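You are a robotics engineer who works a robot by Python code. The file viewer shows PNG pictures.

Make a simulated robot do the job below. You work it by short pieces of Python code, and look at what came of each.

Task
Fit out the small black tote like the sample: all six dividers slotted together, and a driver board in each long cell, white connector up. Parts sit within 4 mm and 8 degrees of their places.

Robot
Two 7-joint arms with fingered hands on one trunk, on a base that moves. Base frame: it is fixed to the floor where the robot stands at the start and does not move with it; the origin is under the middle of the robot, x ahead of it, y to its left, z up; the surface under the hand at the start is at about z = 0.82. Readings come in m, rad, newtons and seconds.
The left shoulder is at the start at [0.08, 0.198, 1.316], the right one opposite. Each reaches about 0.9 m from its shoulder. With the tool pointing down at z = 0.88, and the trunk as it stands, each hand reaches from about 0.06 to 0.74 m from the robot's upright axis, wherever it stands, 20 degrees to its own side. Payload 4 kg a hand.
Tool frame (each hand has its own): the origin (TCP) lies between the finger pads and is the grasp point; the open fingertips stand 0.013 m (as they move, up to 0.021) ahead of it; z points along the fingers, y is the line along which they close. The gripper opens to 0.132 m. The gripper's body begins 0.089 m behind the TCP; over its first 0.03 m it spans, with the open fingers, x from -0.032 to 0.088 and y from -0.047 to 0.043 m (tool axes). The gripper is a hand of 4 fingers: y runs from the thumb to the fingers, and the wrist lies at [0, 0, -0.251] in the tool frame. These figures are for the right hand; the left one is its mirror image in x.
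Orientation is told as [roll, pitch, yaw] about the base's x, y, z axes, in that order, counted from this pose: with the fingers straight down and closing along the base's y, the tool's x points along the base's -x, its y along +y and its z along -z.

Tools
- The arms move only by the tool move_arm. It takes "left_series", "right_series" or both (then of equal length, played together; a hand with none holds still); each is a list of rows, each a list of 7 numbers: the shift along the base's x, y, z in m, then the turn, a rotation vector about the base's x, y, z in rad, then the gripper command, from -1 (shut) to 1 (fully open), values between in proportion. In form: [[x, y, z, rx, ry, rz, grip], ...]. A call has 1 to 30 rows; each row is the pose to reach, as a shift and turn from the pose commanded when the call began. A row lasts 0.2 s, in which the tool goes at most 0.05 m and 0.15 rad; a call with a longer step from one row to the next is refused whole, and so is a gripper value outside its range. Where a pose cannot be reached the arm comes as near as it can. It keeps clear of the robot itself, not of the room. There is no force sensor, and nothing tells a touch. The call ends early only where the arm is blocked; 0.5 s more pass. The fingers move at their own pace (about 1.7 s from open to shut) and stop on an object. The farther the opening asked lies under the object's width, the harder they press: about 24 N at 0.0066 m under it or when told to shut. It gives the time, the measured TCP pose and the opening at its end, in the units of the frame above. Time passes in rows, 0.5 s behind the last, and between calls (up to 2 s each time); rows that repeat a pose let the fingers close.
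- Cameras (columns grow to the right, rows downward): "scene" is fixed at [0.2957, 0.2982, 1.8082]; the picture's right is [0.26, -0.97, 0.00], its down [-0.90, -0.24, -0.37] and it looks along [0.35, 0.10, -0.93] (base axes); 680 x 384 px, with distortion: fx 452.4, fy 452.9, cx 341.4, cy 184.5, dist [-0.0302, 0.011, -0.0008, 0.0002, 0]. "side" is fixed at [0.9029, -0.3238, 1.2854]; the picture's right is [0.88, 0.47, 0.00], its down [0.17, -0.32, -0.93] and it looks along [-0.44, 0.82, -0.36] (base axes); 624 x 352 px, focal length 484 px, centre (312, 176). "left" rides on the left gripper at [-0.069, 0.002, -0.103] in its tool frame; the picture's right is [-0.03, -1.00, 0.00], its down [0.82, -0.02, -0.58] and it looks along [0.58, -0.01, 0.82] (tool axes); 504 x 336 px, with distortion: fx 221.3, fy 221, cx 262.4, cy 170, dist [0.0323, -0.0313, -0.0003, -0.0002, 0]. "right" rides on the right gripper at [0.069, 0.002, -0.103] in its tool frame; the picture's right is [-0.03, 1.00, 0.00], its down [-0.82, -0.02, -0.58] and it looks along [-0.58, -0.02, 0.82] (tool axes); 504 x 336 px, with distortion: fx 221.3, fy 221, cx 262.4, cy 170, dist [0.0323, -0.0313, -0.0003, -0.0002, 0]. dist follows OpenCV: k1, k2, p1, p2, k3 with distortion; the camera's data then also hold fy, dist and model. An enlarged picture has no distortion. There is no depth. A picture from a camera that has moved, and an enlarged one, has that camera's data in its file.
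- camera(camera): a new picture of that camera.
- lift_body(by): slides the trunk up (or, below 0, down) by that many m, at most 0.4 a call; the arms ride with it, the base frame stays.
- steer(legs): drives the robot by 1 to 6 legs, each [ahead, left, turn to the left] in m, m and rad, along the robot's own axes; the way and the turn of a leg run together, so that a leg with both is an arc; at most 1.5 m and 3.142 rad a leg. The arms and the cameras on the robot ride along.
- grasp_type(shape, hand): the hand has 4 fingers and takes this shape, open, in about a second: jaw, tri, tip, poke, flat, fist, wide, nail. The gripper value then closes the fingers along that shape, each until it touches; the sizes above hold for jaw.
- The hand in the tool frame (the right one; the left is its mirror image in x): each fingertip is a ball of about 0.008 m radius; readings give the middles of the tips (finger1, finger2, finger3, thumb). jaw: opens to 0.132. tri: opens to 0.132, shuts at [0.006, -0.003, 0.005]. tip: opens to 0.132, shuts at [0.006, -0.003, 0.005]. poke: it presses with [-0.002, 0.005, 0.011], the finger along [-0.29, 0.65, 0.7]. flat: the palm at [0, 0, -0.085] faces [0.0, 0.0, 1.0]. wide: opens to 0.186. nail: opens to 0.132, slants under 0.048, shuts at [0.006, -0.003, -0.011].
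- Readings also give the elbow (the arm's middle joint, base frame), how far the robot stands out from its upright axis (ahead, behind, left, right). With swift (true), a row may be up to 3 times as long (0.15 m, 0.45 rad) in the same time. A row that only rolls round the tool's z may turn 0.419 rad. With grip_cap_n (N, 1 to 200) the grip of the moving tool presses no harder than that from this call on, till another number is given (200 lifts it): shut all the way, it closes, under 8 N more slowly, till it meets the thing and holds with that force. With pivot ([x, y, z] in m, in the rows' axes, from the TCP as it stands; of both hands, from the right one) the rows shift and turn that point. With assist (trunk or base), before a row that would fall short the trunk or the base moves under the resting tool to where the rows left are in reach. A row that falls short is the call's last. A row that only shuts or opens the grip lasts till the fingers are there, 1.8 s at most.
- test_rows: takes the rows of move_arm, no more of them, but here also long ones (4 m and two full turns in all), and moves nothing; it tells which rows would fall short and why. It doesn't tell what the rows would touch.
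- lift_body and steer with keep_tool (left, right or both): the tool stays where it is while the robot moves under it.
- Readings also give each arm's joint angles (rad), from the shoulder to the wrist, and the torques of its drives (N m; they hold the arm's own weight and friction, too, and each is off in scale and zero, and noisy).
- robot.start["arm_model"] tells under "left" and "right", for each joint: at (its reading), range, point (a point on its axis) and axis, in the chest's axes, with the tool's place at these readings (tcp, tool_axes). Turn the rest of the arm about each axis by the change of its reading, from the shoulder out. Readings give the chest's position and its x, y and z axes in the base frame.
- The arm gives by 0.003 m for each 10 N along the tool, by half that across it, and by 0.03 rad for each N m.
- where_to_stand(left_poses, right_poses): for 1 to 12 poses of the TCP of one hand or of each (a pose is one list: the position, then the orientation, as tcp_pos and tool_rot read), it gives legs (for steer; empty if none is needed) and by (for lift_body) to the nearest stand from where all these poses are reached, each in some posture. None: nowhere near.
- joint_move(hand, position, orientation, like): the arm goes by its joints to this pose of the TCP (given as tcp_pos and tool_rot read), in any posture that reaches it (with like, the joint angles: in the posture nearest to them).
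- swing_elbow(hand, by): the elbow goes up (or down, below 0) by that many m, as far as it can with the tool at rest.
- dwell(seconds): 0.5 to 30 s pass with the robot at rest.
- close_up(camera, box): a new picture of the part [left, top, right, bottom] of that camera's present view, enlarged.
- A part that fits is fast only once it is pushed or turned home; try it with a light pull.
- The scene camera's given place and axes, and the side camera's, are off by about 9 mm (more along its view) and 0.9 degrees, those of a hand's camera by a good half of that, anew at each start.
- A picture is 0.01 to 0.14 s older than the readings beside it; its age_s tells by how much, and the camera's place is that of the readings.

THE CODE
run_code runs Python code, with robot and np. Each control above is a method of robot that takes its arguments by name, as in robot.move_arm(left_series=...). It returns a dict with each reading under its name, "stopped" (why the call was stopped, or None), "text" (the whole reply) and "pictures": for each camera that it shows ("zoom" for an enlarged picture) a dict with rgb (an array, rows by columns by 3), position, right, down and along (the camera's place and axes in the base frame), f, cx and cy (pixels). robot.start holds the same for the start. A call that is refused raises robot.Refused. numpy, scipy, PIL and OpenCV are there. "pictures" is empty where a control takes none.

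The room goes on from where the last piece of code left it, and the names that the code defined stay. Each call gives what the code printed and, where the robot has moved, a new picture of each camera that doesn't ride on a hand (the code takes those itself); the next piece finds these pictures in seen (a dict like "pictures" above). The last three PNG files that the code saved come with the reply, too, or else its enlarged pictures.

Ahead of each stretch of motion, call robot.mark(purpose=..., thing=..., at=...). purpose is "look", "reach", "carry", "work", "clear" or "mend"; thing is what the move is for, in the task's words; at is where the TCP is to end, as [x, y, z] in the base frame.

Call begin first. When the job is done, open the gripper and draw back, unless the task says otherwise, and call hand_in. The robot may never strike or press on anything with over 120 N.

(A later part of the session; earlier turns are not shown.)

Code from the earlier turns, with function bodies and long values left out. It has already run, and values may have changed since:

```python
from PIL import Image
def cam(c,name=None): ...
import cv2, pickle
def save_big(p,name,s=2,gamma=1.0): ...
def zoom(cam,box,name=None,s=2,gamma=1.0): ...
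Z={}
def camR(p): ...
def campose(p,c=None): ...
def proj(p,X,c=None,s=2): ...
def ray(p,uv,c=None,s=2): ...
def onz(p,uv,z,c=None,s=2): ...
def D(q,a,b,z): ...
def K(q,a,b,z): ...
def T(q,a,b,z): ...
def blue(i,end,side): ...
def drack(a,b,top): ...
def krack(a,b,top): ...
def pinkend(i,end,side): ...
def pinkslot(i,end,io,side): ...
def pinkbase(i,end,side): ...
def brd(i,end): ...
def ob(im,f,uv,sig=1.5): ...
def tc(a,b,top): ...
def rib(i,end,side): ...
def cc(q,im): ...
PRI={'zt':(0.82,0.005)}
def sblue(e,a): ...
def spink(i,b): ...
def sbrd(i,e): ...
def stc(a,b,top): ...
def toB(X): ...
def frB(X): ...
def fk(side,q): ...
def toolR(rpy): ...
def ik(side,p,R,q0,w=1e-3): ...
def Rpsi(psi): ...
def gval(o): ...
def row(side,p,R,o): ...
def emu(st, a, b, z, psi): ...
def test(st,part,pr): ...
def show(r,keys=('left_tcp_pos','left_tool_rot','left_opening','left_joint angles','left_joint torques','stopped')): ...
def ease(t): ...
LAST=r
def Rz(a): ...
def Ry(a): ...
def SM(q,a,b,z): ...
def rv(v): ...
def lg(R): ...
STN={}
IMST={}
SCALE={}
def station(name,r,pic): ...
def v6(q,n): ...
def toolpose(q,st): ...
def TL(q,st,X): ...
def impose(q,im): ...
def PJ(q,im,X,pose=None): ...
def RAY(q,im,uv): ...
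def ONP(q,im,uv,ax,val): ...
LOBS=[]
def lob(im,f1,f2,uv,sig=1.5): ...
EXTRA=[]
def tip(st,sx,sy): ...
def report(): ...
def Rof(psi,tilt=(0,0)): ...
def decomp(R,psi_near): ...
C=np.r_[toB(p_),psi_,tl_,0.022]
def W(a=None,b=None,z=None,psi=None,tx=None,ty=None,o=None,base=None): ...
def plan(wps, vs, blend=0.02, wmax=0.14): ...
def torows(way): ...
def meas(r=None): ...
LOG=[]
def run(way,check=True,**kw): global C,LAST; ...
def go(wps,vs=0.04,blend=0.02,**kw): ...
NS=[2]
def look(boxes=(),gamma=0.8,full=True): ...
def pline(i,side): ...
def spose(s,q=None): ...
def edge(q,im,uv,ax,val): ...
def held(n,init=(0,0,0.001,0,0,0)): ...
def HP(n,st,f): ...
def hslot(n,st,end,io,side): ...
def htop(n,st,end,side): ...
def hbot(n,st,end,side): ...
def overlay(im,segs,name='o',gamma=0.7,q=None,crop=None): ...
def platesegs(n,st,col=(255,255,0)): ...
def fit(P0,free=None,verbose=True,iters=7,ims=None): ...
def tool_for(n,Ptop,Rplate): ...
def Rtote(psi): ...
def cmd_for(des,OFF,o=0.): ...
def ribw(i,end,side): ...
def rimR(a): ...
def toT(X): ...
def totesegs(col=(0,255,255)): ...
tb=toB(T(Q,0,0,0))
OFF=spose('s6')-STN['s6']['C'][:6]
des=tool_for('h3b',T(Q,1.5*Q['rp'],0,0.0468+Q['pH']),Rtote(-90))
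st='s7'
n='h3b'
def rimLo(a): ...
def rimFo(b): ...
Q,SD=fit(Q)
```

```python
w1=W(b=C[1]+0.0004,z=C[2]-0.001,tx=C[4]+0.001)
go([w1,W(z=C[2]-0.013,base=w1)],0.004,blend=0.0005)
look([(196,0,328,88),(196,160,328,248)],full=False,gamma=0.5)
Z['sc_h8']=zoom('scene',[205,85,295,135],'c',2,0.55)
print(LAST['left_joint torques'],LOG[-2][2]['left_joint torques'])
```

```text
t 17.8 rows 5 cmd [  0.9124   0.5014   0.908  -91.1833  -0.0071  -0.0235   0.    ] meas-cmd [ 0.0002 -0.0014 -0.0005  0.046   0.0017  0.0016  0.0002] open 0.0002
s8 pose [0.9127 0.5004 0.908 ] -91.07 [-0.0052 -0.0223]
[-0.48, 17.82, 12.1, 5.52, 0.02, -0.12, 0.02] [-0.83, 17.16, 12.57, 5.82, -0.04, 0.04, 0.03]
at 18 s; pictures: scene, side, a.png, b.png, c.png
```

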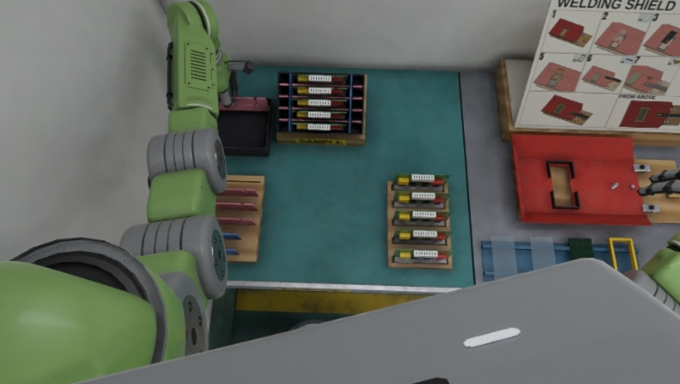

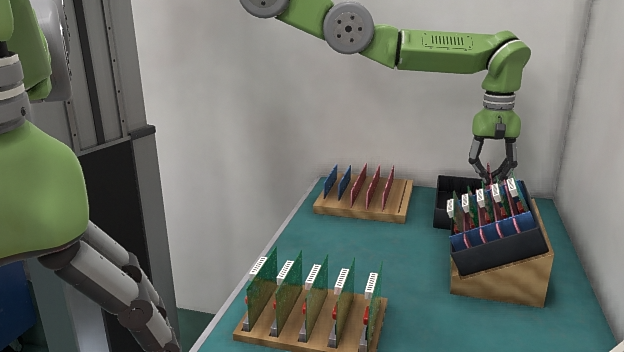

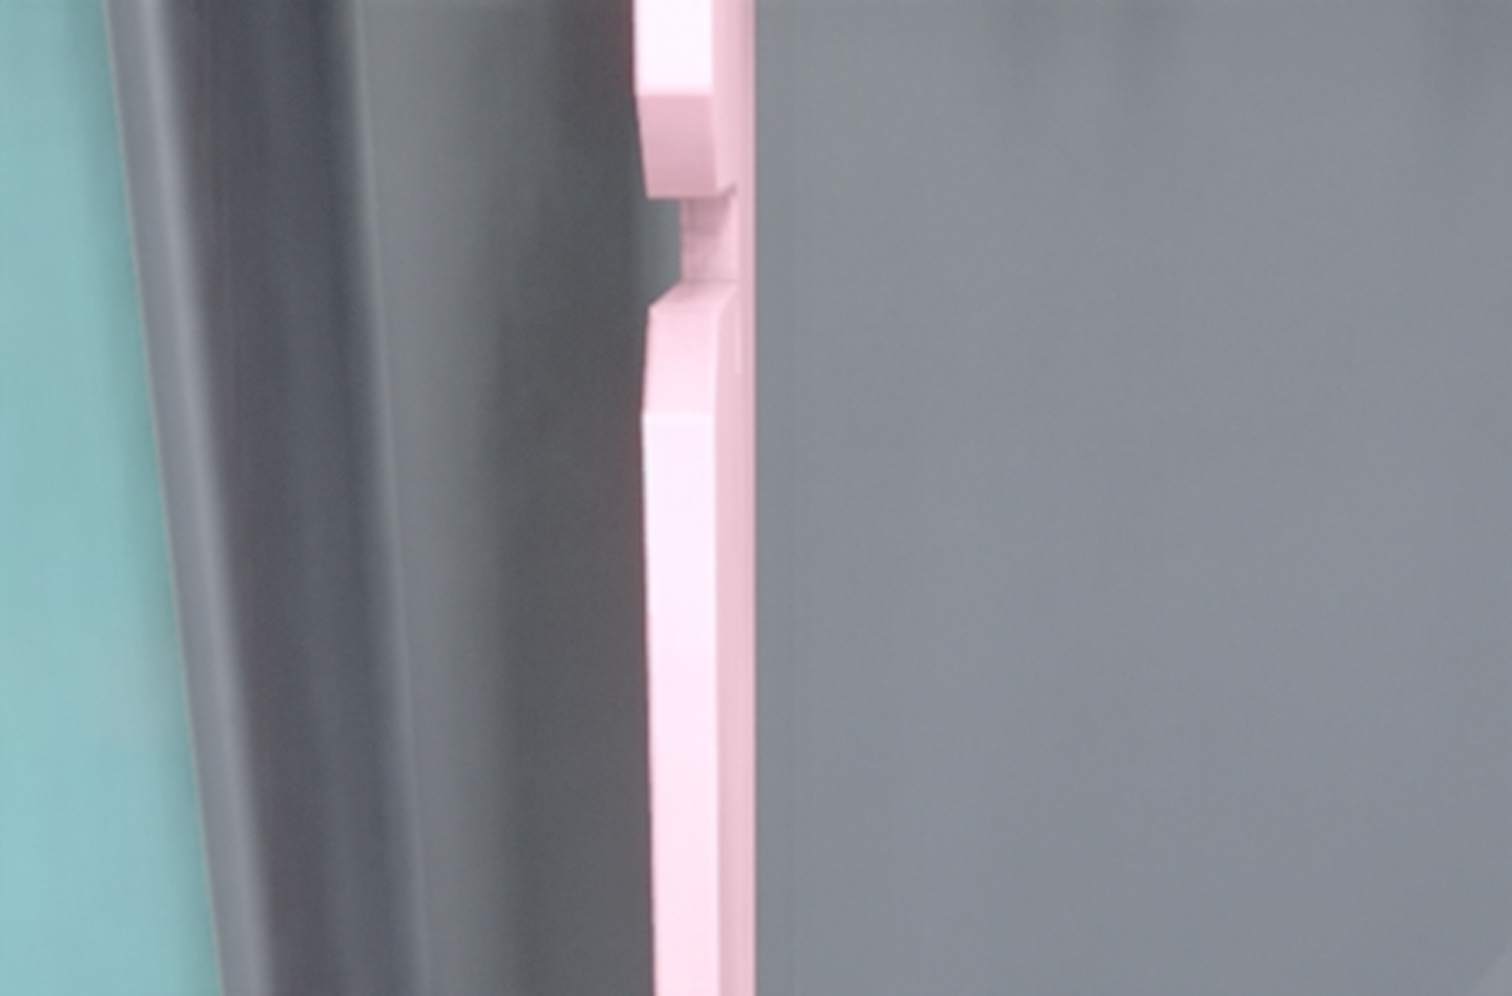

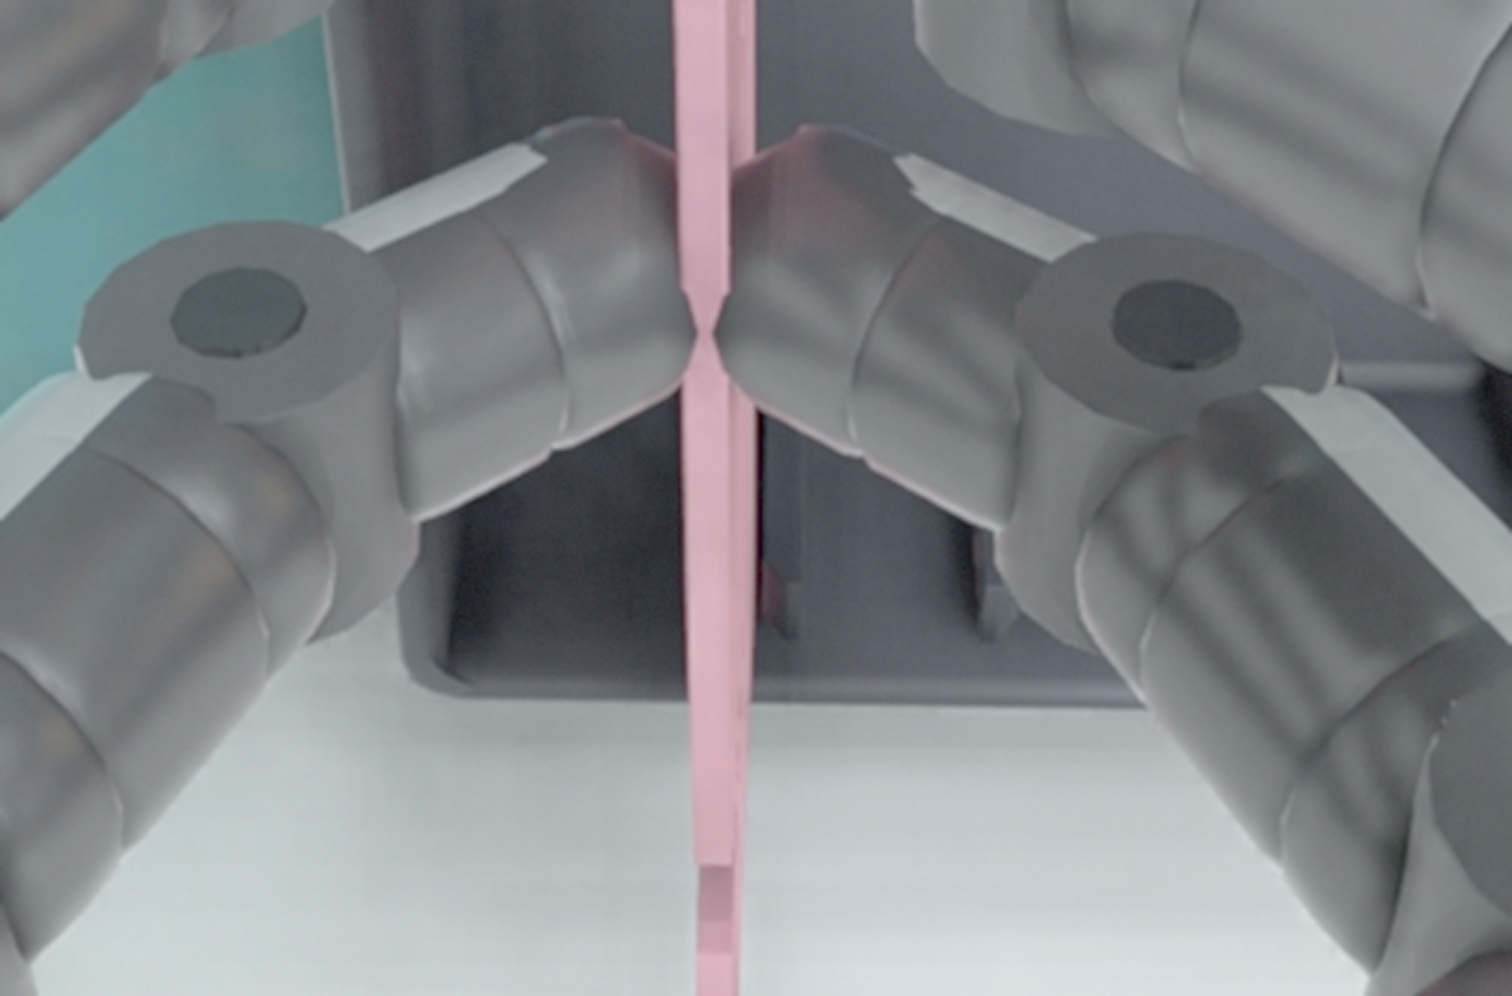

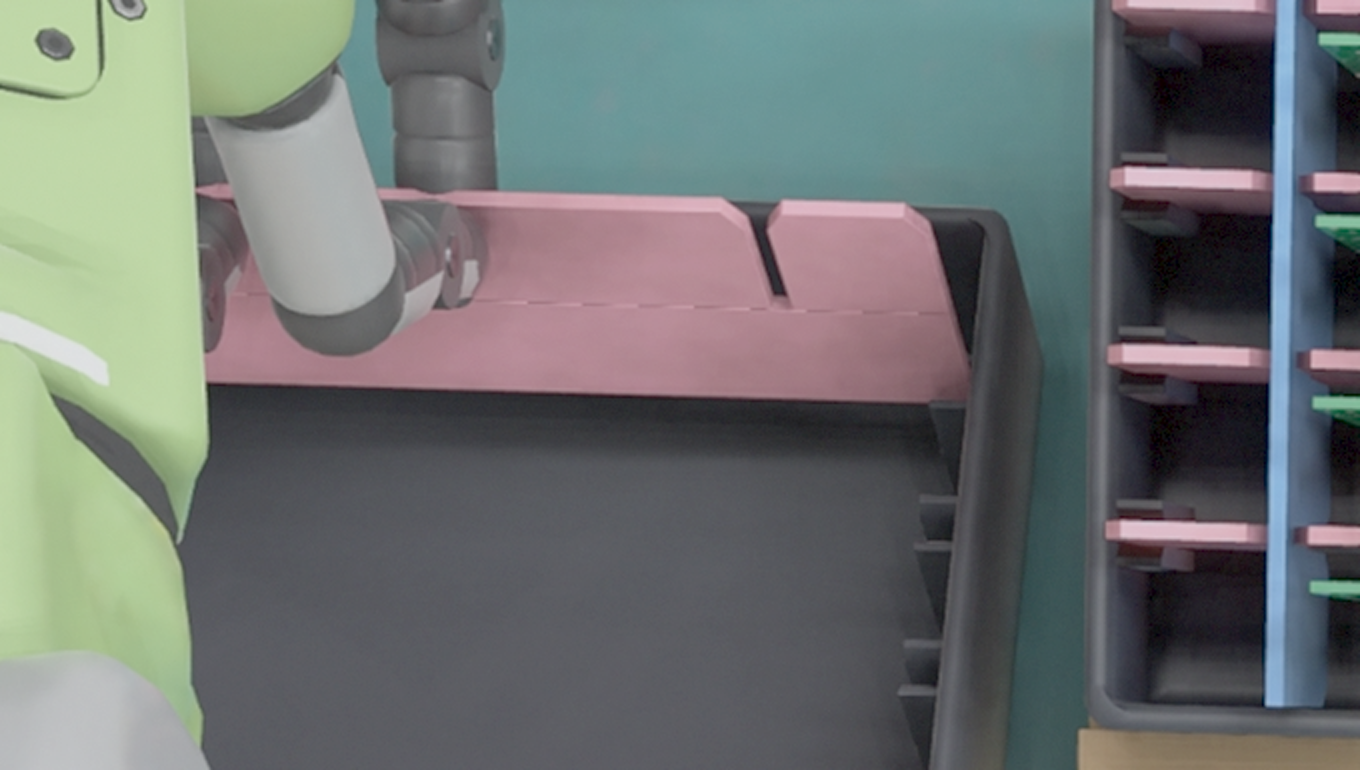

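```python
w1=W(a=C[0]-0.0005,z=C[2]-0.008)
w2=W(z=C[2]-0.0298,base=w1)
go([w1,w2],0.008,blend=0.002)
print(LAST['left_joint torques'])
look([(196,0,328,88)],full=False,gamma=0.5)
robot.mark(purpose='clear',thing='pink divider',at=[float(x) for x in frB(C[:3])])
run([W(o=0.011)])
look([(196,0,328,88),(196,160,328,248)],full=False,gamma=0.5)
Z['sc_h10']=zoom('scene',[205,85,295,135],'c',2,0.55)
```

```text
t 19.6 rows 5 cmd [  0.9119   0.5014   0.8782 -91.1833  -0.0071  -0.0235   0.    ] meas-cmd [-0.0004 -0.0001  0.0008  0.046   0.0017  0.0016  0.0002] open 0.0002
[-0.41, 17.67, 11.85, 5.49, 0.03, -0.06, 0.0]
s9 pose [0.9116 0.5014 0.8786] -91.05 [-0.0051 -0.0227]
t 20.9 rows 1 cmd [  0.9119   0.5014   0.8782 -91.1833  -0.0071  -0.0235   0.011 ] meas-cmd [-0.0006 -0.0003  0.0008  0.046   0.0017  0.0016 -0.001 ] open 0.01
s10 pose [0.9113 0.5011 0.8786] -91.05 [-0.0051 -0.0226]
at 21 s; pictures: scene, side, a.png, b.png, c.png
```

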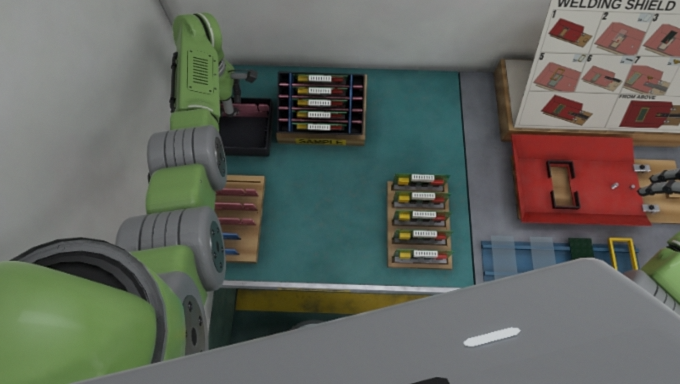

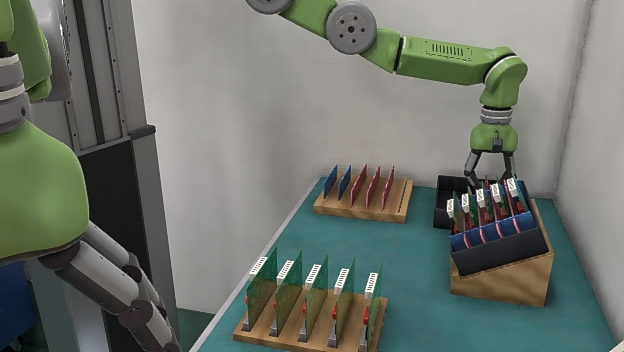

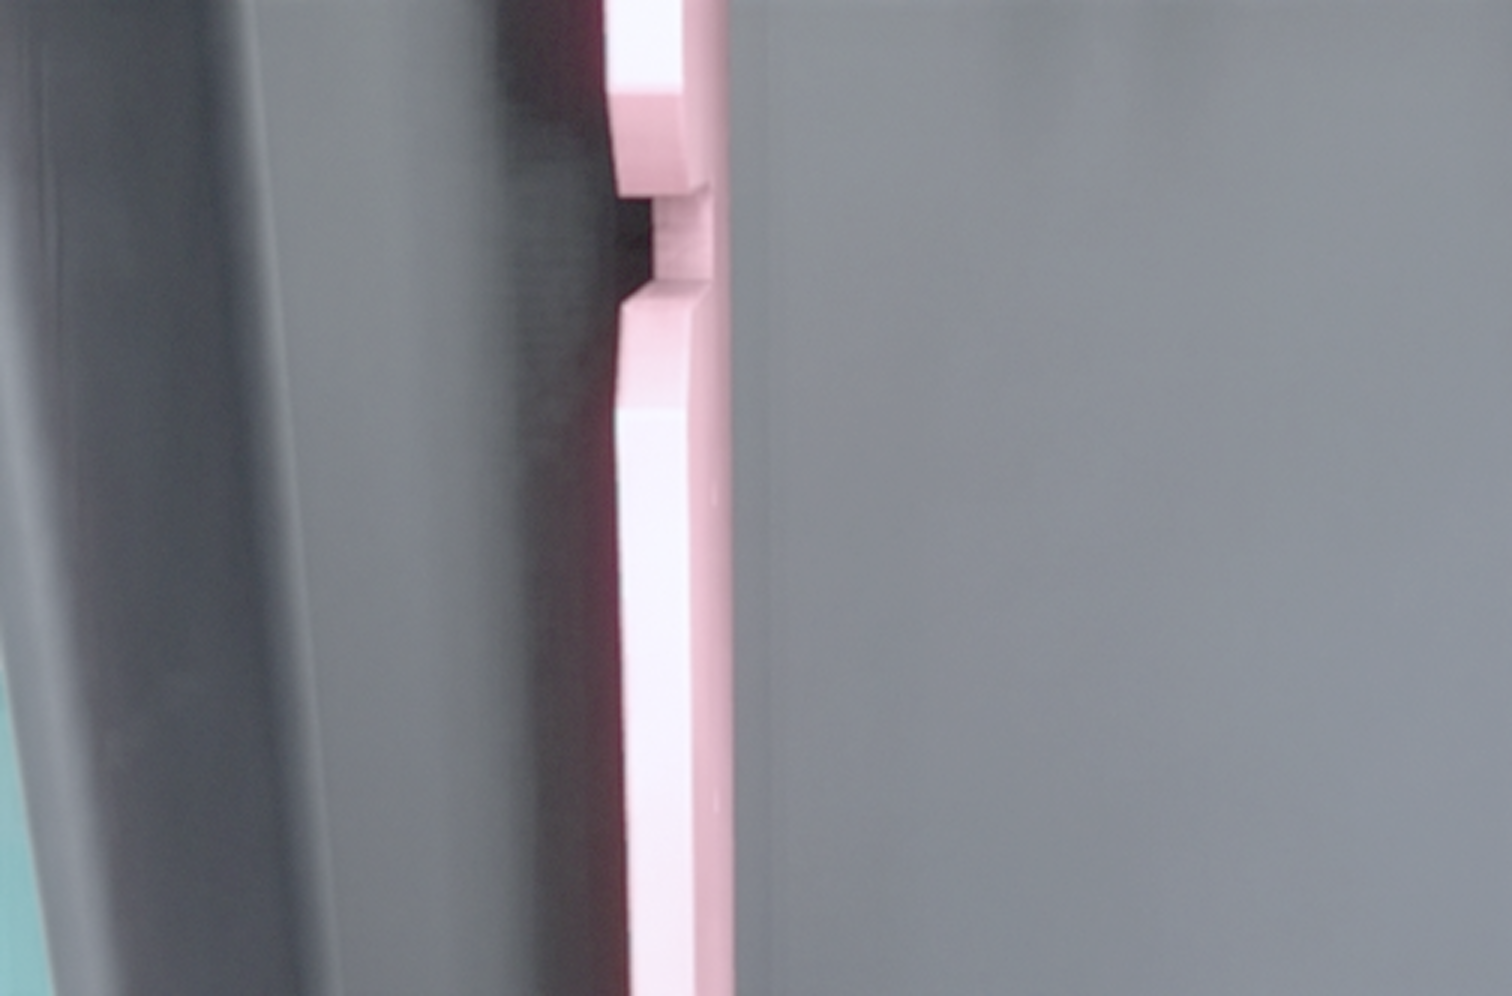

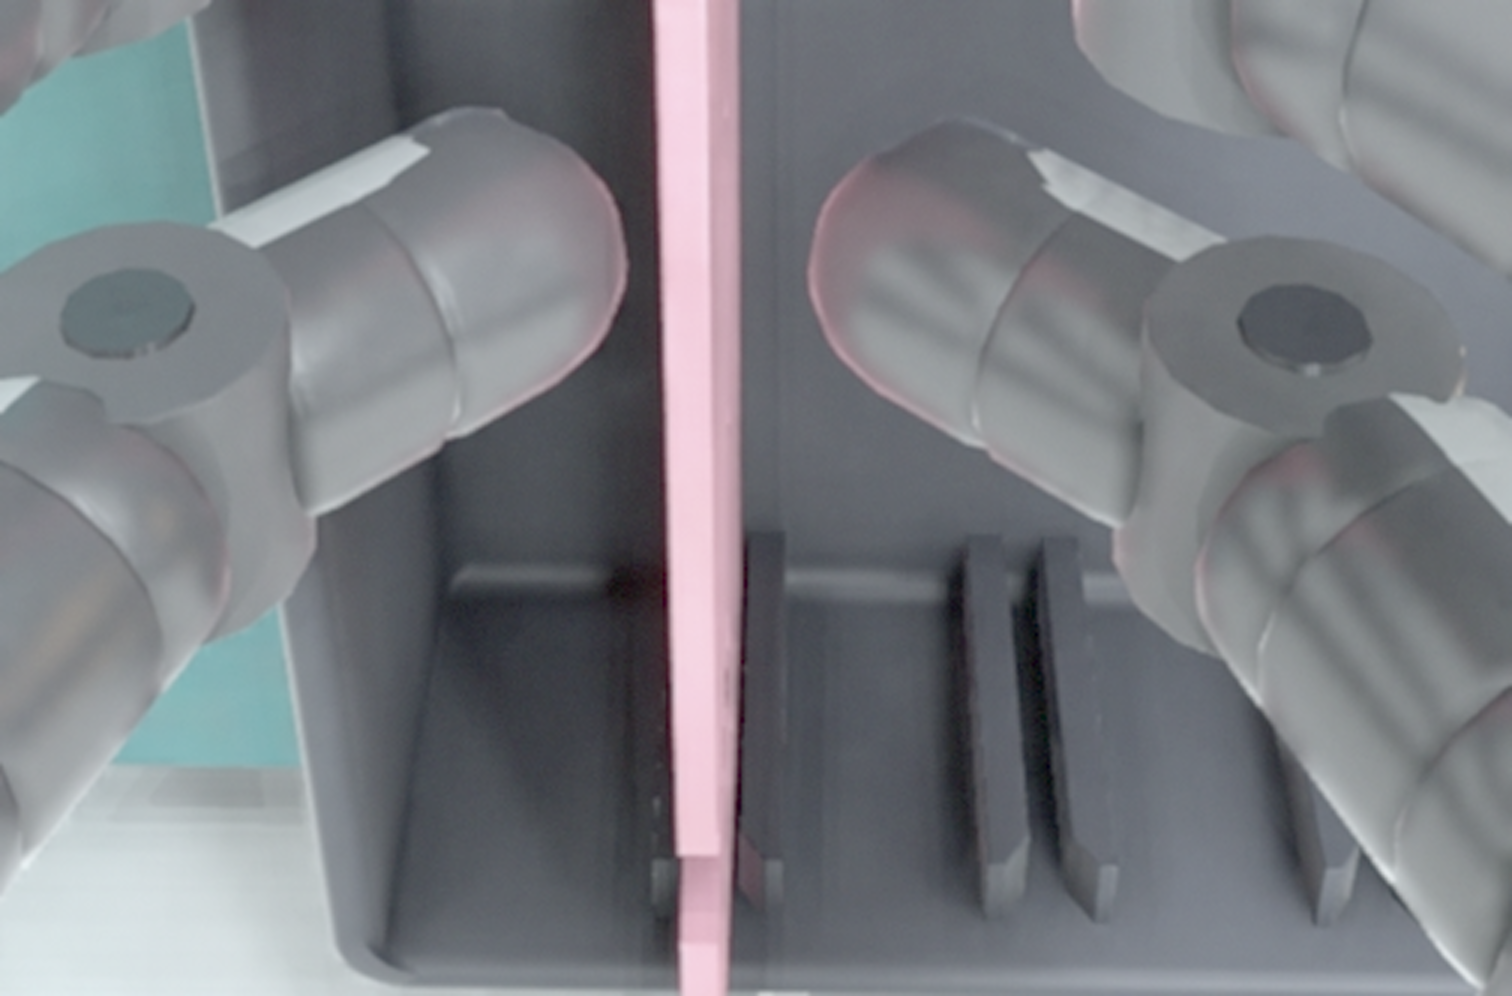

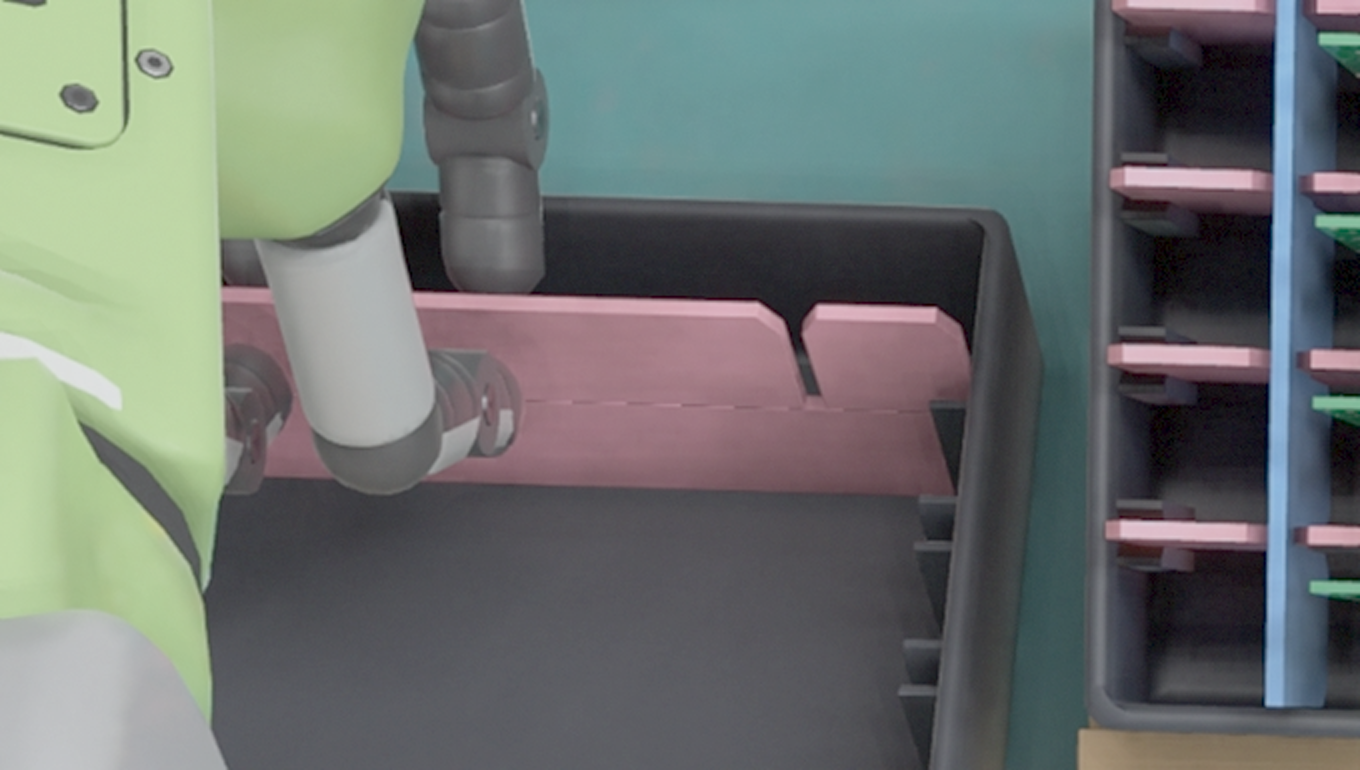

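```python
def intool(im,st,uv,x):
    t,d=RAY(Q,im,uv); p,R=toolpose(Q,st); t=R.T@(t-p); d=R.T@d; return ((t+d*(x-t[0])/d[0])*1000).round(1)
for nm,uv,x in [('f1 knuckle',(801,130),-0.027),('f1 nail',(703,232),-0.018),('f1 nail2',(735,213),-0.018),('f1 under',(788,175),-0.018),('th knuckle',(577,88),-0.027),('th nail',(620,223),-0.018)]: print(nm,intool('sd_h5','s5',uv,x))
for nm,uv,x in [('f1 knuckle',(790,268),-0.027),('f1 nail',(693,368),-0.018),('f1 nail2',(727,350),-0.018),('f1 under',(778,310),-0.018),('th knuckle',(500,217),-0.027),('f1 mid',(877,116),-0.028)]: print('open12',nm,intool('sd_h3','s3',uv,x))
for nm,uv,x in [('f2 knuckle',(237,312),0.009),('f3 knuckle',(1174,323),0.009)]: print(nm,intool('l_7b','s7',uv,x))
for nm,uv,x in [('f1 knuckle',(137,193),-0.027),('th knuckle',(1134,257),-0.027)]: print(nm,intool('l_5b','s5',uv,x))
from scipy.ndimage import map_coordinates,gaussian_filter1d
def chan(im,kind):
    a=Z[im]['rgb'].astype(float)
    if kind=='pink': return (a[...,0]-a[...,1])+0.5*(a[...,2]-a[...,1])
    if kind=='blue': return a[...,2]-a[...,0]
    if kind=='red': return a[...,0]
    if kind=='green': return a[...,1]-0.5*(a[...,0]+a[...,2])
    return a.mean(2)
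def find_edge(im,uv,nrm,kind,sign,rng,half=3):
    # strongest step of the channel along nrm (scaled pixels); sign +1: rising along nrm
    s=SCALE.get(im,2); ch=chan(im,kind); tg=np.array([-nrm[1],nrm[0]])
    ds=np.arange(-rng-6,rng+6.01,0.25); prof=0
    for k in np.linspace(-half,half,5):
        P=(uv+k*tg+ds[:,None]*nrm)/s-0.5
        if P.min()<0 or (P[:,0]>ch.shape[1]-1).any() or (P[:,1]>ch.shape[0]-1).any(): return None,0
        prof=prof+map_coordinates(ch,[P[:,1],P[:,0]],order=1)/5
    g=gaussian_filter1d(prof,s*2.5,order=1)*4*s; g=np.abs(g) if sign==0 else g*sign; g[np.abs(ds)>rng]=0
    i=np.argmax(g); return uv+ds[i]*nrm,g[i]
FOUND={}
def aedge(im,f1,f2,ts,toward,kind='lum',sign=1,rng=12,sig=1.5,thr=3,half=4):
    # toward: a picture direction; the channel rises (sign 1) or falls (-1) that way
    a,b=f1(Q),f2(Q); k=0
    for t in ts:
        u=PJ(Q,im,np.array([a+(b-a)*t,a+(b-a)*(t+0.01)])); d=u[1]-u[0]; d/=np.linalg.norm(d); nrm=np.array([-d[1],d[0]])
        if nrm@np.array(toward)<0: nrm=-nrm
        uv,g=find_edge(im,u[0],nrm,kind,sign,rng,half)
        if uv is not None and g>thr: lob(im,f1,f2,uv,sig); FOUND.setdefault(im,[]).append(uv); k+=1
    return k
def drop(ims):
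    global LOBS
    LOBS[:]=[o for o in LOBS if o[0] not in ims]
    for im in ims: FOUND.pop(im,None)
def render(im,segs=(),gamma=0.6,crop=None):
    s=SCALE.get(im,2); a=(((Z[im]['rgb']/255.)**gamma)*255).astype(np.uint8); a=cv2.resize(a,None,fx=s,fy=s,interpolation=cv2.INTER_CUBIC)
    for X1,X2,col in segs:
        uv=PJ(Q,im,np.linspace(X1,X2,12))-0.5
        cv2.polylines(a,[np.round(np.clip(uv,-1e4,1e4)*16).astype(np.int32)],False,col,1,cv2.LINE_AA,4)
    for uv in FOUND.get(im,[]): cv2.circle(a,tuple(np.round(uv-0.5).astype(int).tolist()),4,(0,255,0),1,cv2.LINE_AA)
    if crop: a=a[crop[1]:crop[3],crop[0]:crop[2]]
    return a
def sheet(arrs,name='o',h=700):
    out=[cv2.resize(a,(int(a.shape[1]*h/a.shape[0]),h),interpolation=cv2.INTER_AREA) for a in arrs]
    Image.fromarray(np.hstack(out)).save(name+'.png')
def look(boxes=()):
    NS[0]+=1; k=NS[0]; nm='l_%d'%k
    r=robot.camera(camera='left'); Z[nm]=r['pictures']['left']; st='s%d'%k; station(st,LAST,Z[nm]); IMST[nm]=st
    for j,b in enumerate(boxes):
        n=nm+'abcd'[j]; Z[n]=zoom('left',list(b)); IMST[n]=st; SCALE[n]=3
    psi,tl=decomp(STN[st]['R'],C[3]); STN[st]['C']=C.copy()
    print(st,'pose',toB(STN[st]['p']).round(4),round(psi,2),tl.round(4)); return st
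# the seated divider and the ribs, from the last pictures
def seated(i):
    for k,v in (('a',0.),('b',0.),('r',0.),('y',0.)): Q['q%d%s'%(i,k)]=v; PRI['q%d%s'%(i,k)]=(0,{'a':0.0004,'b':0.0005,'r':0.015,'y':0.004}[k])
Q['fl']=0.003
def SP(i,b,side,z):  # point of seated pink i: b along, side across, z down from its top
    def f(q):
        h=q['pH']-(z(q) if callable(z) else z); bb=b(q) if callable(b) else b
        return T(q,(i-1.5)*q['rp']+q['q%da'%i]+side*q['pT']/2+q['q%dr'%i]*(h-0.018)+q['q%dy'%i]*bb,bb+q['q%db'%i],q['fl']+h)
    return f
def sslot(i,end,io,side): return SP(i,lambda q:end*(q['pS']+io*q['pSw']),side,0)
def stop_(i,end,side): return SP(i,lambda q:end*(q['pL']/2-q['pch']),side,0)
seated(3)
ob('l_10a',sslot(3,-1,1,1),(607,93),2);ob('l_10a',sslot(3,-1,1,-1),(682,93),2);ob('l_10a',sslot(3,-1,-1,0),(651,409),np.array([2,4.]));ob('l_10b',sslot(3,1,-1,0),(697,855),2)
ob('sc_h10',stop_(3,-1,1),(937,307));ob('sc_h10',sslot(3,-1,1,1),(817,304));ob('sc_h10',sslot(3,-1,-1,1),(758,301));lob('sc_h10',stop_(3,-1,1),stop_(3,1,1),(225,288))
lob('sc_h10',SP(3,-0.09,-1,lambda q:q['pH']),SP(3,0.09,-1,lambda q:q['pH']),(700,489))
for (i,s),(t,w_) in {(3,1):((659,860),(662,910)),(3,-1):((773,861),(771,910)),(2,1):((997,866),(993,917)),(2,-1):((1108,867),(1101,919)),(1,1):((1336,869),(1328,922))}.items():
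    ob('l_10b',rib(i,1,s),t,2.5);ob('l_10b',ribw(i,1,s),w_,3)
lob('l_10b',rimLo(-1),rimLo(1),(500,989),2);lob('l_10b',rimFo(-1),rimFo(1),(200,100),2);lob('l_10b',rimFo(-1),rimFo(1),(322,880),2);lob('l_10a',rimFo(-1),rimFo(1),(53,980),2)
Q,SD=fit(Q); report(); print({k:round(float(Q[k]),4) for k in ('tBi','fl','pH','rZ','q3a','q3b','q3r','q3y')}); print((spose('s10')-STN['s10']['C'][:6]).round(4))
```

```text
f1 knuckle [-27.   24.5  -9.3]
f1 nail [-18.    7.6  15.3]
f1 nail2 [-18.   13.2  11. ]
f1 under [-18.   22.3   2.7]
th knuckle [-27.  -16.4 -14.1]
th nail [-18.   -7.7  14.9]
open12 f1 knuckle [-27.   30.  -10.2]
open12 f1 nail [-18.   13.1  15.1]
open12 f1 nail2 [-18.   19.2  10.8]
open12 f1 under [-18.   28.    1.8]
open12 th knuckle [-27.  -23.8 -15.1]
open12 f1 mid [-28.   43.3 -41.7]
f2 knuckle [  9.   23.8 -11. ]
f3 knuckle [  9.  -22.6 -10.9]
f1 knuckle [-27.   24.4 -10. ]
th knuckle [-27.  -16.4 -14.6]
cost 105.1 633
zt 0.8206 +- 0.0006 | dyaw 0.2277 +- 0.0018 | tyaw 0.2274 +- 0.0019 | kyaw 0.2281 +- 0.0018 | pZ 0.0587 +- 0.0003 | pS 0.0681 +- 0.0001 | pL 0.1893 +- 0.0005 | rp 0.0261 +- 0.0001 | gL 0.1201 +- 0.0002 | gZ 0.0831 +- 0.0003 | bL 0.1291 +- 0.0003 | 
mount [-0.0017 -0.0028 -0.0034 -0.0022 -0.0008  0.0058] sc [ 0.003   0.002  -0.0059 -0.0029  0.0069  0.001 ] sd [-0.0015  0.0007 -0.0059  0.0001 -0.0072  0.003 ]
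tote [0.8738 0.5015 0.8206] rack [0.6469 0.51   0.8206] boards [0.6471 0.0491 0.8206]
{'tBi': 0.0945, 'fl': 0.003, 'pH': 0.0553, 'rZ': 0.0394, 'q3a': 0.0003, 'q3b': 0.0003, 'q3r': 0.0026, 'q3y': -0.0006}
[-0.0006 -0.0001  0.0006  0.1898  0.0021  0.0015]
at 21 s; pictures: none, as the robot has not moved
```

```python
BA=(196,0,328,88); BB=(196,160,328,248)
OFFR=np.array([-0.001,-0.0003,0.0015,-0.05,0.002,0.0])
def pinkgrasp(i):
    g=toB(D(Q,Q['p%d'%i],0,Q['pZ'])); return np.r_[np.array([g[0]-0.001,g[1],g[2]+0.0013,-90.8,0,0])-OFFR,0.011]
def reach_pink(i):
    w=pinkgrasp(i)
    robot.mark(purpose='reach',thing='pink divider',at=[float(x) for x in frB(w[:3])])
    go([W(z=0.912,o=0.011),W(z=0.912,base=w),w],[0.018,0.045,0.012],blend=0.012)
    return look([BA,BB])
def rack_meas(st,i):
    a,b='l_%sa'%st[1:],'l_%sb'%st[1:]
    for side,tw in ((1,(1,0)),(-1,(-1,0))):
        aedge(a,*pline(i,side),[0.22,0.26,0.29],tw,'pink',1,30,3); aedge(b,*pline(i,side),[0.6,0.7,0.8],tw,'pink',1,25,3)
def racksegs(i): return [(pinkend(i,-1,s)(Q),pinkend(i,1,s)(Q),(255,255,0)) for s in (-1,1)]+[(pinkslot(i,e,io,-3)(Q),pinkslot(i,e,io,3)(Q),(255,255,0)) for e in (-1,1) for io in (-1,1)]
st=reach_pink(2)
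sheet([render('l_%sa'%st[1:],racksegs(2),0.8,(450,0,1000,996)),render('l_%sb'%st[1:],racksegs(2),0.8,(350,0,1100,996))])
```

```text
t 23.9 rows 10 cmd [  0.6979   0.5103   0.8791 -90.75    -0.002    0.       0.011 ] meas-cmd [-0.0006 -0.0009 -0.0002 -0.1038  0.0009 -0.004  -0.0006] open 0.0104
s11 pose [0.6972 0.5092 0.8795] -90.8 [-0.0023 -0.0044]
at 24 s; pictures: scene, side, o.png
```

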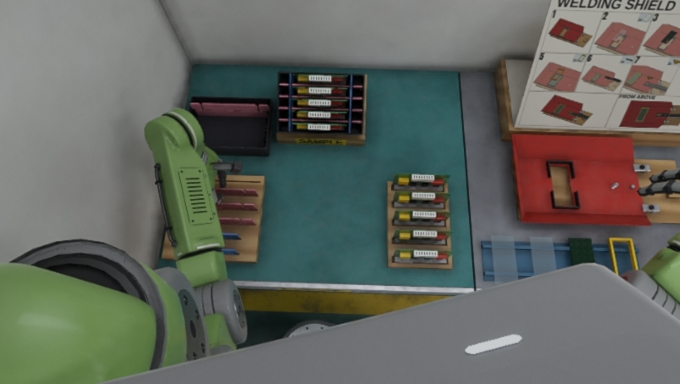

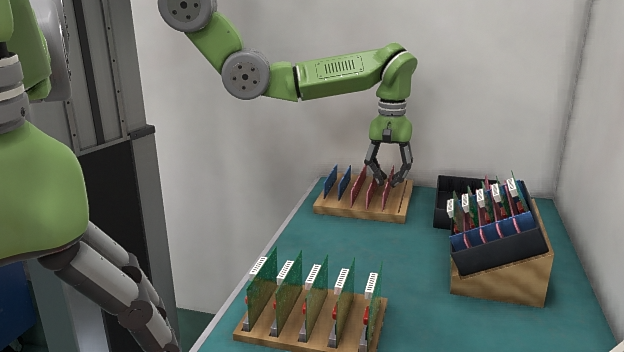

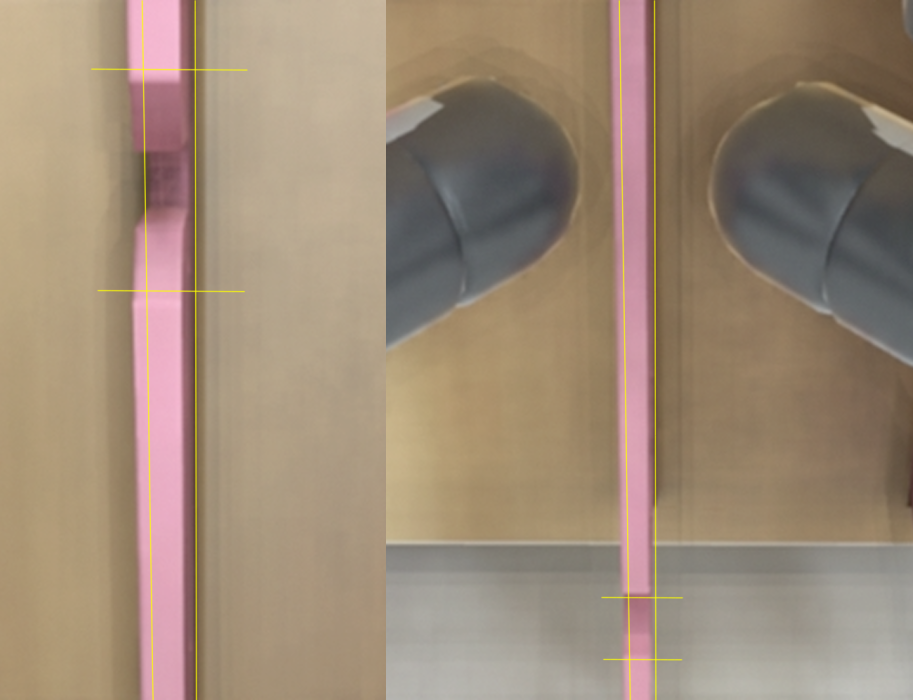

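```python
OFFT=np.array([-0.0005,0.0,0.0007,0.18,0.003,0.002])
def close(cap=16):
    run([W(o=0)],check=False,grip_cap_n=cap)
def carry_pink(i,n,init):
    held(n,init)
    des=tool_for(n,T(Q,(i-1.5)*Q['rp'],0,0.0495+Q['pH']),Rtote(-90)); w=cmd_for(des,OFFT)
    robot.mark(purpose='carry',thing='pink divider',at=[float(x) for x in frB(des[:3])])
    go([W(z=0.905),W(a=C[0]+0.02,z=0.936),W(z=0.936,a=w[0]-0.004,base=w),w],[0.009,0.025,0.04,0.012],blend=[0.004,0.02,0.012])
    st=look([BA,BB]); k=st[1:]
    Z['sc_h'+k]=zoom('scene',[205,92,295,142]); Z['sd_h'+k]=zoom('side',[425,150,531,210])
    return st
def cross(n,st,end,io): return hslot(n,st,end,io,-1),hslot(n,st,end,io,1)
def held_meas(n,st,rng):
    k=st[1:]; a,b,sc='l_%sa'%k,'l_%sb'%k,'sc_h'+k
    drop([a,b,sc])
    top=lambda s:(htop(n,st,-1,s),htop(n,st,1,s)); bot=lambda s:(hbot(n,st,-1,s),hbot(n,st,1,s))
    aedge(a,*top(1),[0.07,0.085,0.18,0.22,0.26],(1,0),'red',1,rng*2.5,2)
    aedge(b,*top(1),[0.52,0.54,0.7,0.78,0.85],(1,0),'pink',1,rng*2,2)
    aedge(a,*cross(n,st,-1,1),[0.35,0.65],(0,1),'lum',-1,rng*2.5,2)
    aedge(b,*cross(n,st,1,-1),[0.5],(0,1),'lum',-1,rng*2,2,half=3)
    aedge(a,*bot(-1),[0.15,0.22,0.3],(1,0),'red',-1,rng*2.5,2); aedge(b,*bot(-1),[0.65,0.7,0.92],(1,0),'red',-1,rng*2,2)
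    aedge(sc,*bot(-1),[0.08,0.18,0.28,0.38,0.48],(0,1),'lum',0,rng,1.2)
    aedge(sc,*top(1),[0.03,0.07,0.2,0.27],(0,1),'lum',1,rng,1.2)
    aedge(sc,hbot(n,st,-1,1),HP(n,st,lambda q:(-q['pL']/2,q['pT']/2,0)),[0.15,0.3,0.5,0.7],(1,0),'red',-1,rng,1.2)
def tote_meas(st,rng):
    k=st[1:]; a,b='l_%sa'%k,'l_%sb'%k
    aedge(b,rimLo(-1),rimLo(1),[0.5+((toT(toolpose(Q,st)[0])[0])+d)/0.12 for d in (-0.018,-0.012,0.012,0.018)],(0,1),'lum',1,rng*2,2,thr=8)
def free_st(*names): return lambda k:any(k.startswith(x+'_') for x in names)
def status(n,st):
    print('held',v6(Q,n+'_').round(4),'off',(spose(st)-STN[st]['C'][:6]).round(4))
    for e in (-1,1): print('bottom',toT(hbot(n,st,e,0)(Q)).round(4),'top',toT(htop(n,st,e,0)(Q)).round(4))
def seatsegs(i,col=(0,255,255)): return [(stop_(i,-1,s)(Q),stop_(i,1,s)(Q),col) for s in (-1,1)]+[(sslot(i,e,io,-3)(Q),sslot(i,e,io,3)(Q),col) for e in (-1,1) for io in (-1,1)]
close()
st=carry_pink(2,'h2',(0.0012,0.0011,-0.0003,0.012,0.001,-0.017)); n='h2'; k=st[1:]
sg=platesegs(n,st)+totesegs()+seatsegs(3)
sheet([render('l_%sa'%k,sg,0.6,(100,0,1000,996)),render('l_%sb'%k,sg,0.6,(350,0,1100,996))],'o')
sheet([render('sc_h'+k,sg,0.6,(150,0,1100,770))],'p',600)
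```

```text
t 24.8 rows 1 cmd [  0.6979   0.5103   0.8791 -90.75    -0.002    0.       0.    ] meas-cmd [-0.0006 -0.0009 -0.0003 -0.1038  0.0009 -0.004   0.0002] open 0.0002
t 27.6 rows 11 cmd [  0.8863   0.5003   0.9244 -91.1689  -0.0041  -0.014    0.    ] meas-cmd [ 0.     -0.001   0.0012 -0.2006  0.0038 -0.      0.0004] open 0.0004
s12 pose [0.8861 0.499  0.9256] -91.33 [-0.0012 -0.0146]
at 28 s; pictures: scene, side, o.png, p.png
```

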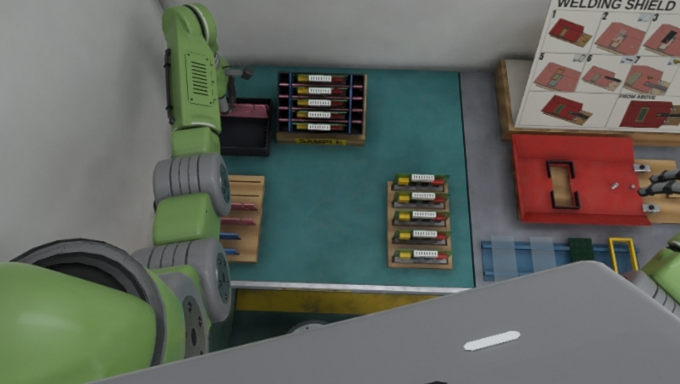

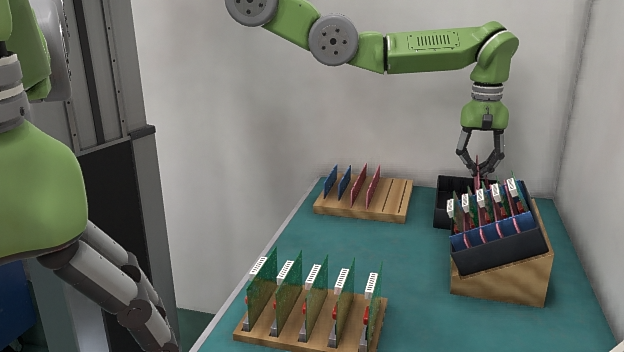

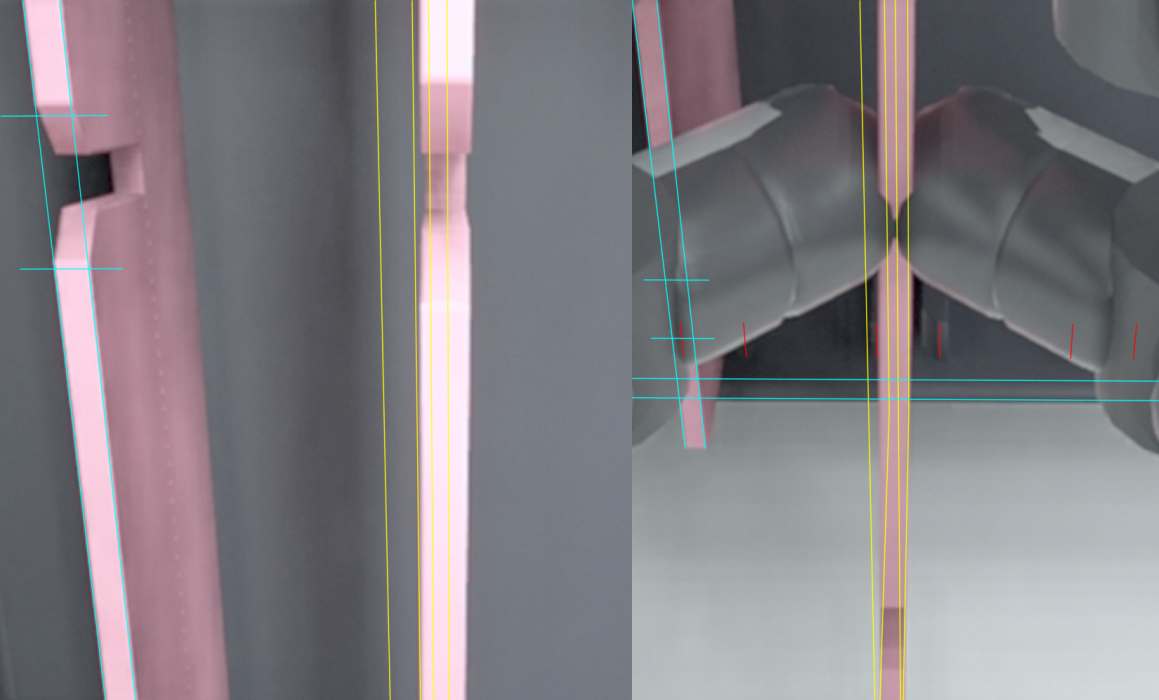

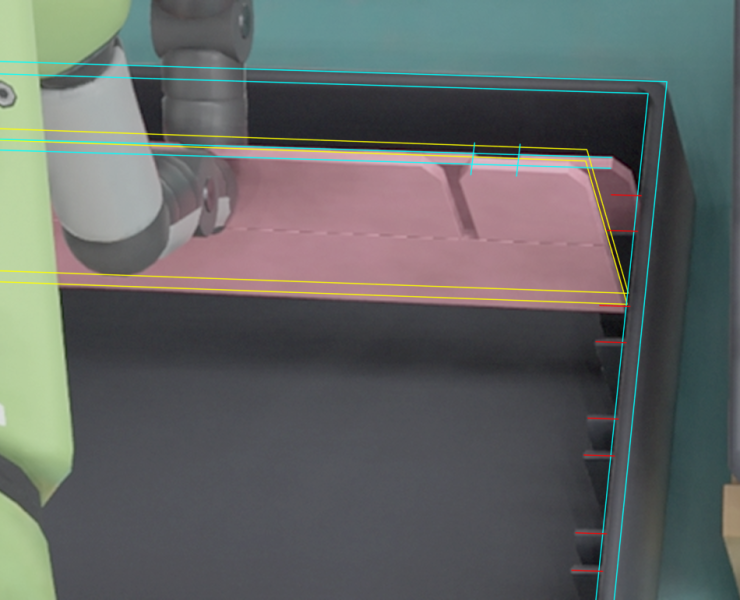

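```python
def row_edges(im,v,u0,u1,kind='pink'):
    s=SCALE[im]; ch=chan(im,kind); rd=chan(im,'lum'); j=int(v/s); us=np.arange(u0,u1,0.25)
    pr=np.interp(us/s-0.5,np.arange(ch.shape[1]),ch[j-1:j+2].mean(0)); lu=np.interp(us/s-0.5,np.arange(ch.shape[1]),rd[j-1:j+2].mean(0))
    g=gaussian_filter1d(pr,8,order=1); gl=gaussian_filter1d(lu,8,order=1)
    L=us[np.argmax(g)]; R_=us[np.argmin(g)]
    m=np.abs(us-L)<6; L2=us[m][np.argmax(np.abs(gl[m]))]; m=np.abs(us-R_)<6; R2=us[m][np.argmax(np.abs(gl[m]))]
    return L2,R2,us,lu
def held_side_edges(n,st,im,rows,top,bot,kind='pink',side=None,win=(600,830)):
    out=[]
    for v in rows:
        L,R_,us,lu=row_edges(im,v,*win,kind)
        def uat(f):
            P=PJ(Q,im,np.linspace(f[0](Q),f[1](Q),200)); o=np.argsort(P[:,1]); return np.interp(v,P[o,1],P[o,0])
        wt=abs(uat(top(-1))-uat(top(1))); out.append((v,L,R_,round(wt,1)))
        if R_-L<wt+4: lob(im,*top(1),(L,v),2); lob(im,*top(-1),(R_,v),2)
        else:
            bl=lu[(us>L+3)&(us<L+8)].mean(); br=lu[(us<R_-3)&(us>R_-8)].mean()
            if bl>br: lob(im,*top(1),(L,v),2); lob(im,*bot(-1),(R_,v),2)
            else: lob(im,*bot(1),(L,v),2); lob(im,*top(-1),(R_,v),2)
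        FOUND.setdefault(im,[]).extend([np.array([L,v]),np.array([R_,v])])
    return out
def pink_meas(n,st,nb):
    k=st[1:]; a,b,sc='l_%sa'%k,'l_%sb'%k,'sc_h'+k
    top=lambda s:(htop(n,st,-1,s),htop(n,st,1,s)); bot=lambda s:(hbot(n,st,-1,s),hbot(n,st,1,s))
    global Q,SD
    for it,rng in enumerate((14,10,6)):
        drop([a,b,sc])
        o=held_side_edges(n,st,a,[30,520,750,950],top,bot)+held_side_edges(n,st,b,[40,100,440],top,bot)
        if it>0:
            aedge(a,*cross(n,st,-1,1),[0.35,0.65],(0,1),'lum',-1,rng*4,2); aedge(b,*cross(n,st,1,-1),[0.5],(0,1),'lum',-1,rng*2.5,2,half=3)
            aedge(sc,hbot(n,st,-1,1),HP(n,st,lambda q:(-q['pL']/2,q['pT']/2,0)),[0.2,0.35,0.5],(1,0),'red',-1,rng*0.8,1.2)
        aedge(sc,*bot(-1),[0.08,0.18,0.28,0.38,0.48],(0,1),'red',-1,rng*1.3,1.2)
        aedge(a,stop_(nb,-1,1),stop_(nb,1,1),[0.06,0.18,0.24,0.3],(1,0),'red',1,rng*2,2)
        aedge(a,sslot(nb,-1,1,-1),sslot(nb,-1,1,1),[0.35,0.65],(0,1),'lum',-1,rng*2,2)
        aedge(b,stop_(nb,1,-1),stop_(nb,1,1),[0.5],(0,1),'pink',-1,rng*2,2,half=3)
        aedge(b,stop_(nb,-1,1),stop_(nb,1,1),[0.58,0.62],(1,0),'red',1,rng,2)
        tote_meas(st,rng)
        Q,SD=fit(Q,free_st(n,st,'q%d'%nb),verbose=it==2,ims=[a,b,sc],iters=4)
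    print(o); status(n,st)
    sg=platesegs(n,st)+totesegs()+seatsegs(nb)
    sheet([render(a,sg,0.6,(100,0,900,996)),render(b,sg,0.6,(350,0,1000,996)),render(sc,sg,0.6,(650,100,1100,600))],'o',640)
pink_meas('h2',st,3)
```

```text
cost 596.4 35
  offl l_12a [701.  30.] 71.8
[(30, np.float64(698.25), np.float64(701.0), np.float64(75.7)), (520, np.float64(698.75), np.float64(768.5), np.float64(68.9)), (750, np.float64(699.5), np.float64(765.75), np.float64(65.7)), (950, np.float64(699.75), np.float64(763.0), np.float64(62.9)), (40, np.float64(701.25), np.float64(752.0), np.float64(50.0)), (100, np.float64(701.25), np.float64(751.5), np.float64(49.2)), (440, np.float64(701.25), np.float64(747.75), np.float64(44.4))]
held [ 0.0011 -0.0002 -0.0005  0.0014  0.0006 -0.0071] off [-0.     -0.0008  0.0008 -0.1347  0.0045 -0.0004]
bottom [ 0.0115 -0.0954  0.0497] top [ 0.0108 -0.0925  0.1049]
bottom [0.0144 0.0939 0.0499] top [0.0136 0.0909 0.1051]
at 28 s; pictures: o.png
```

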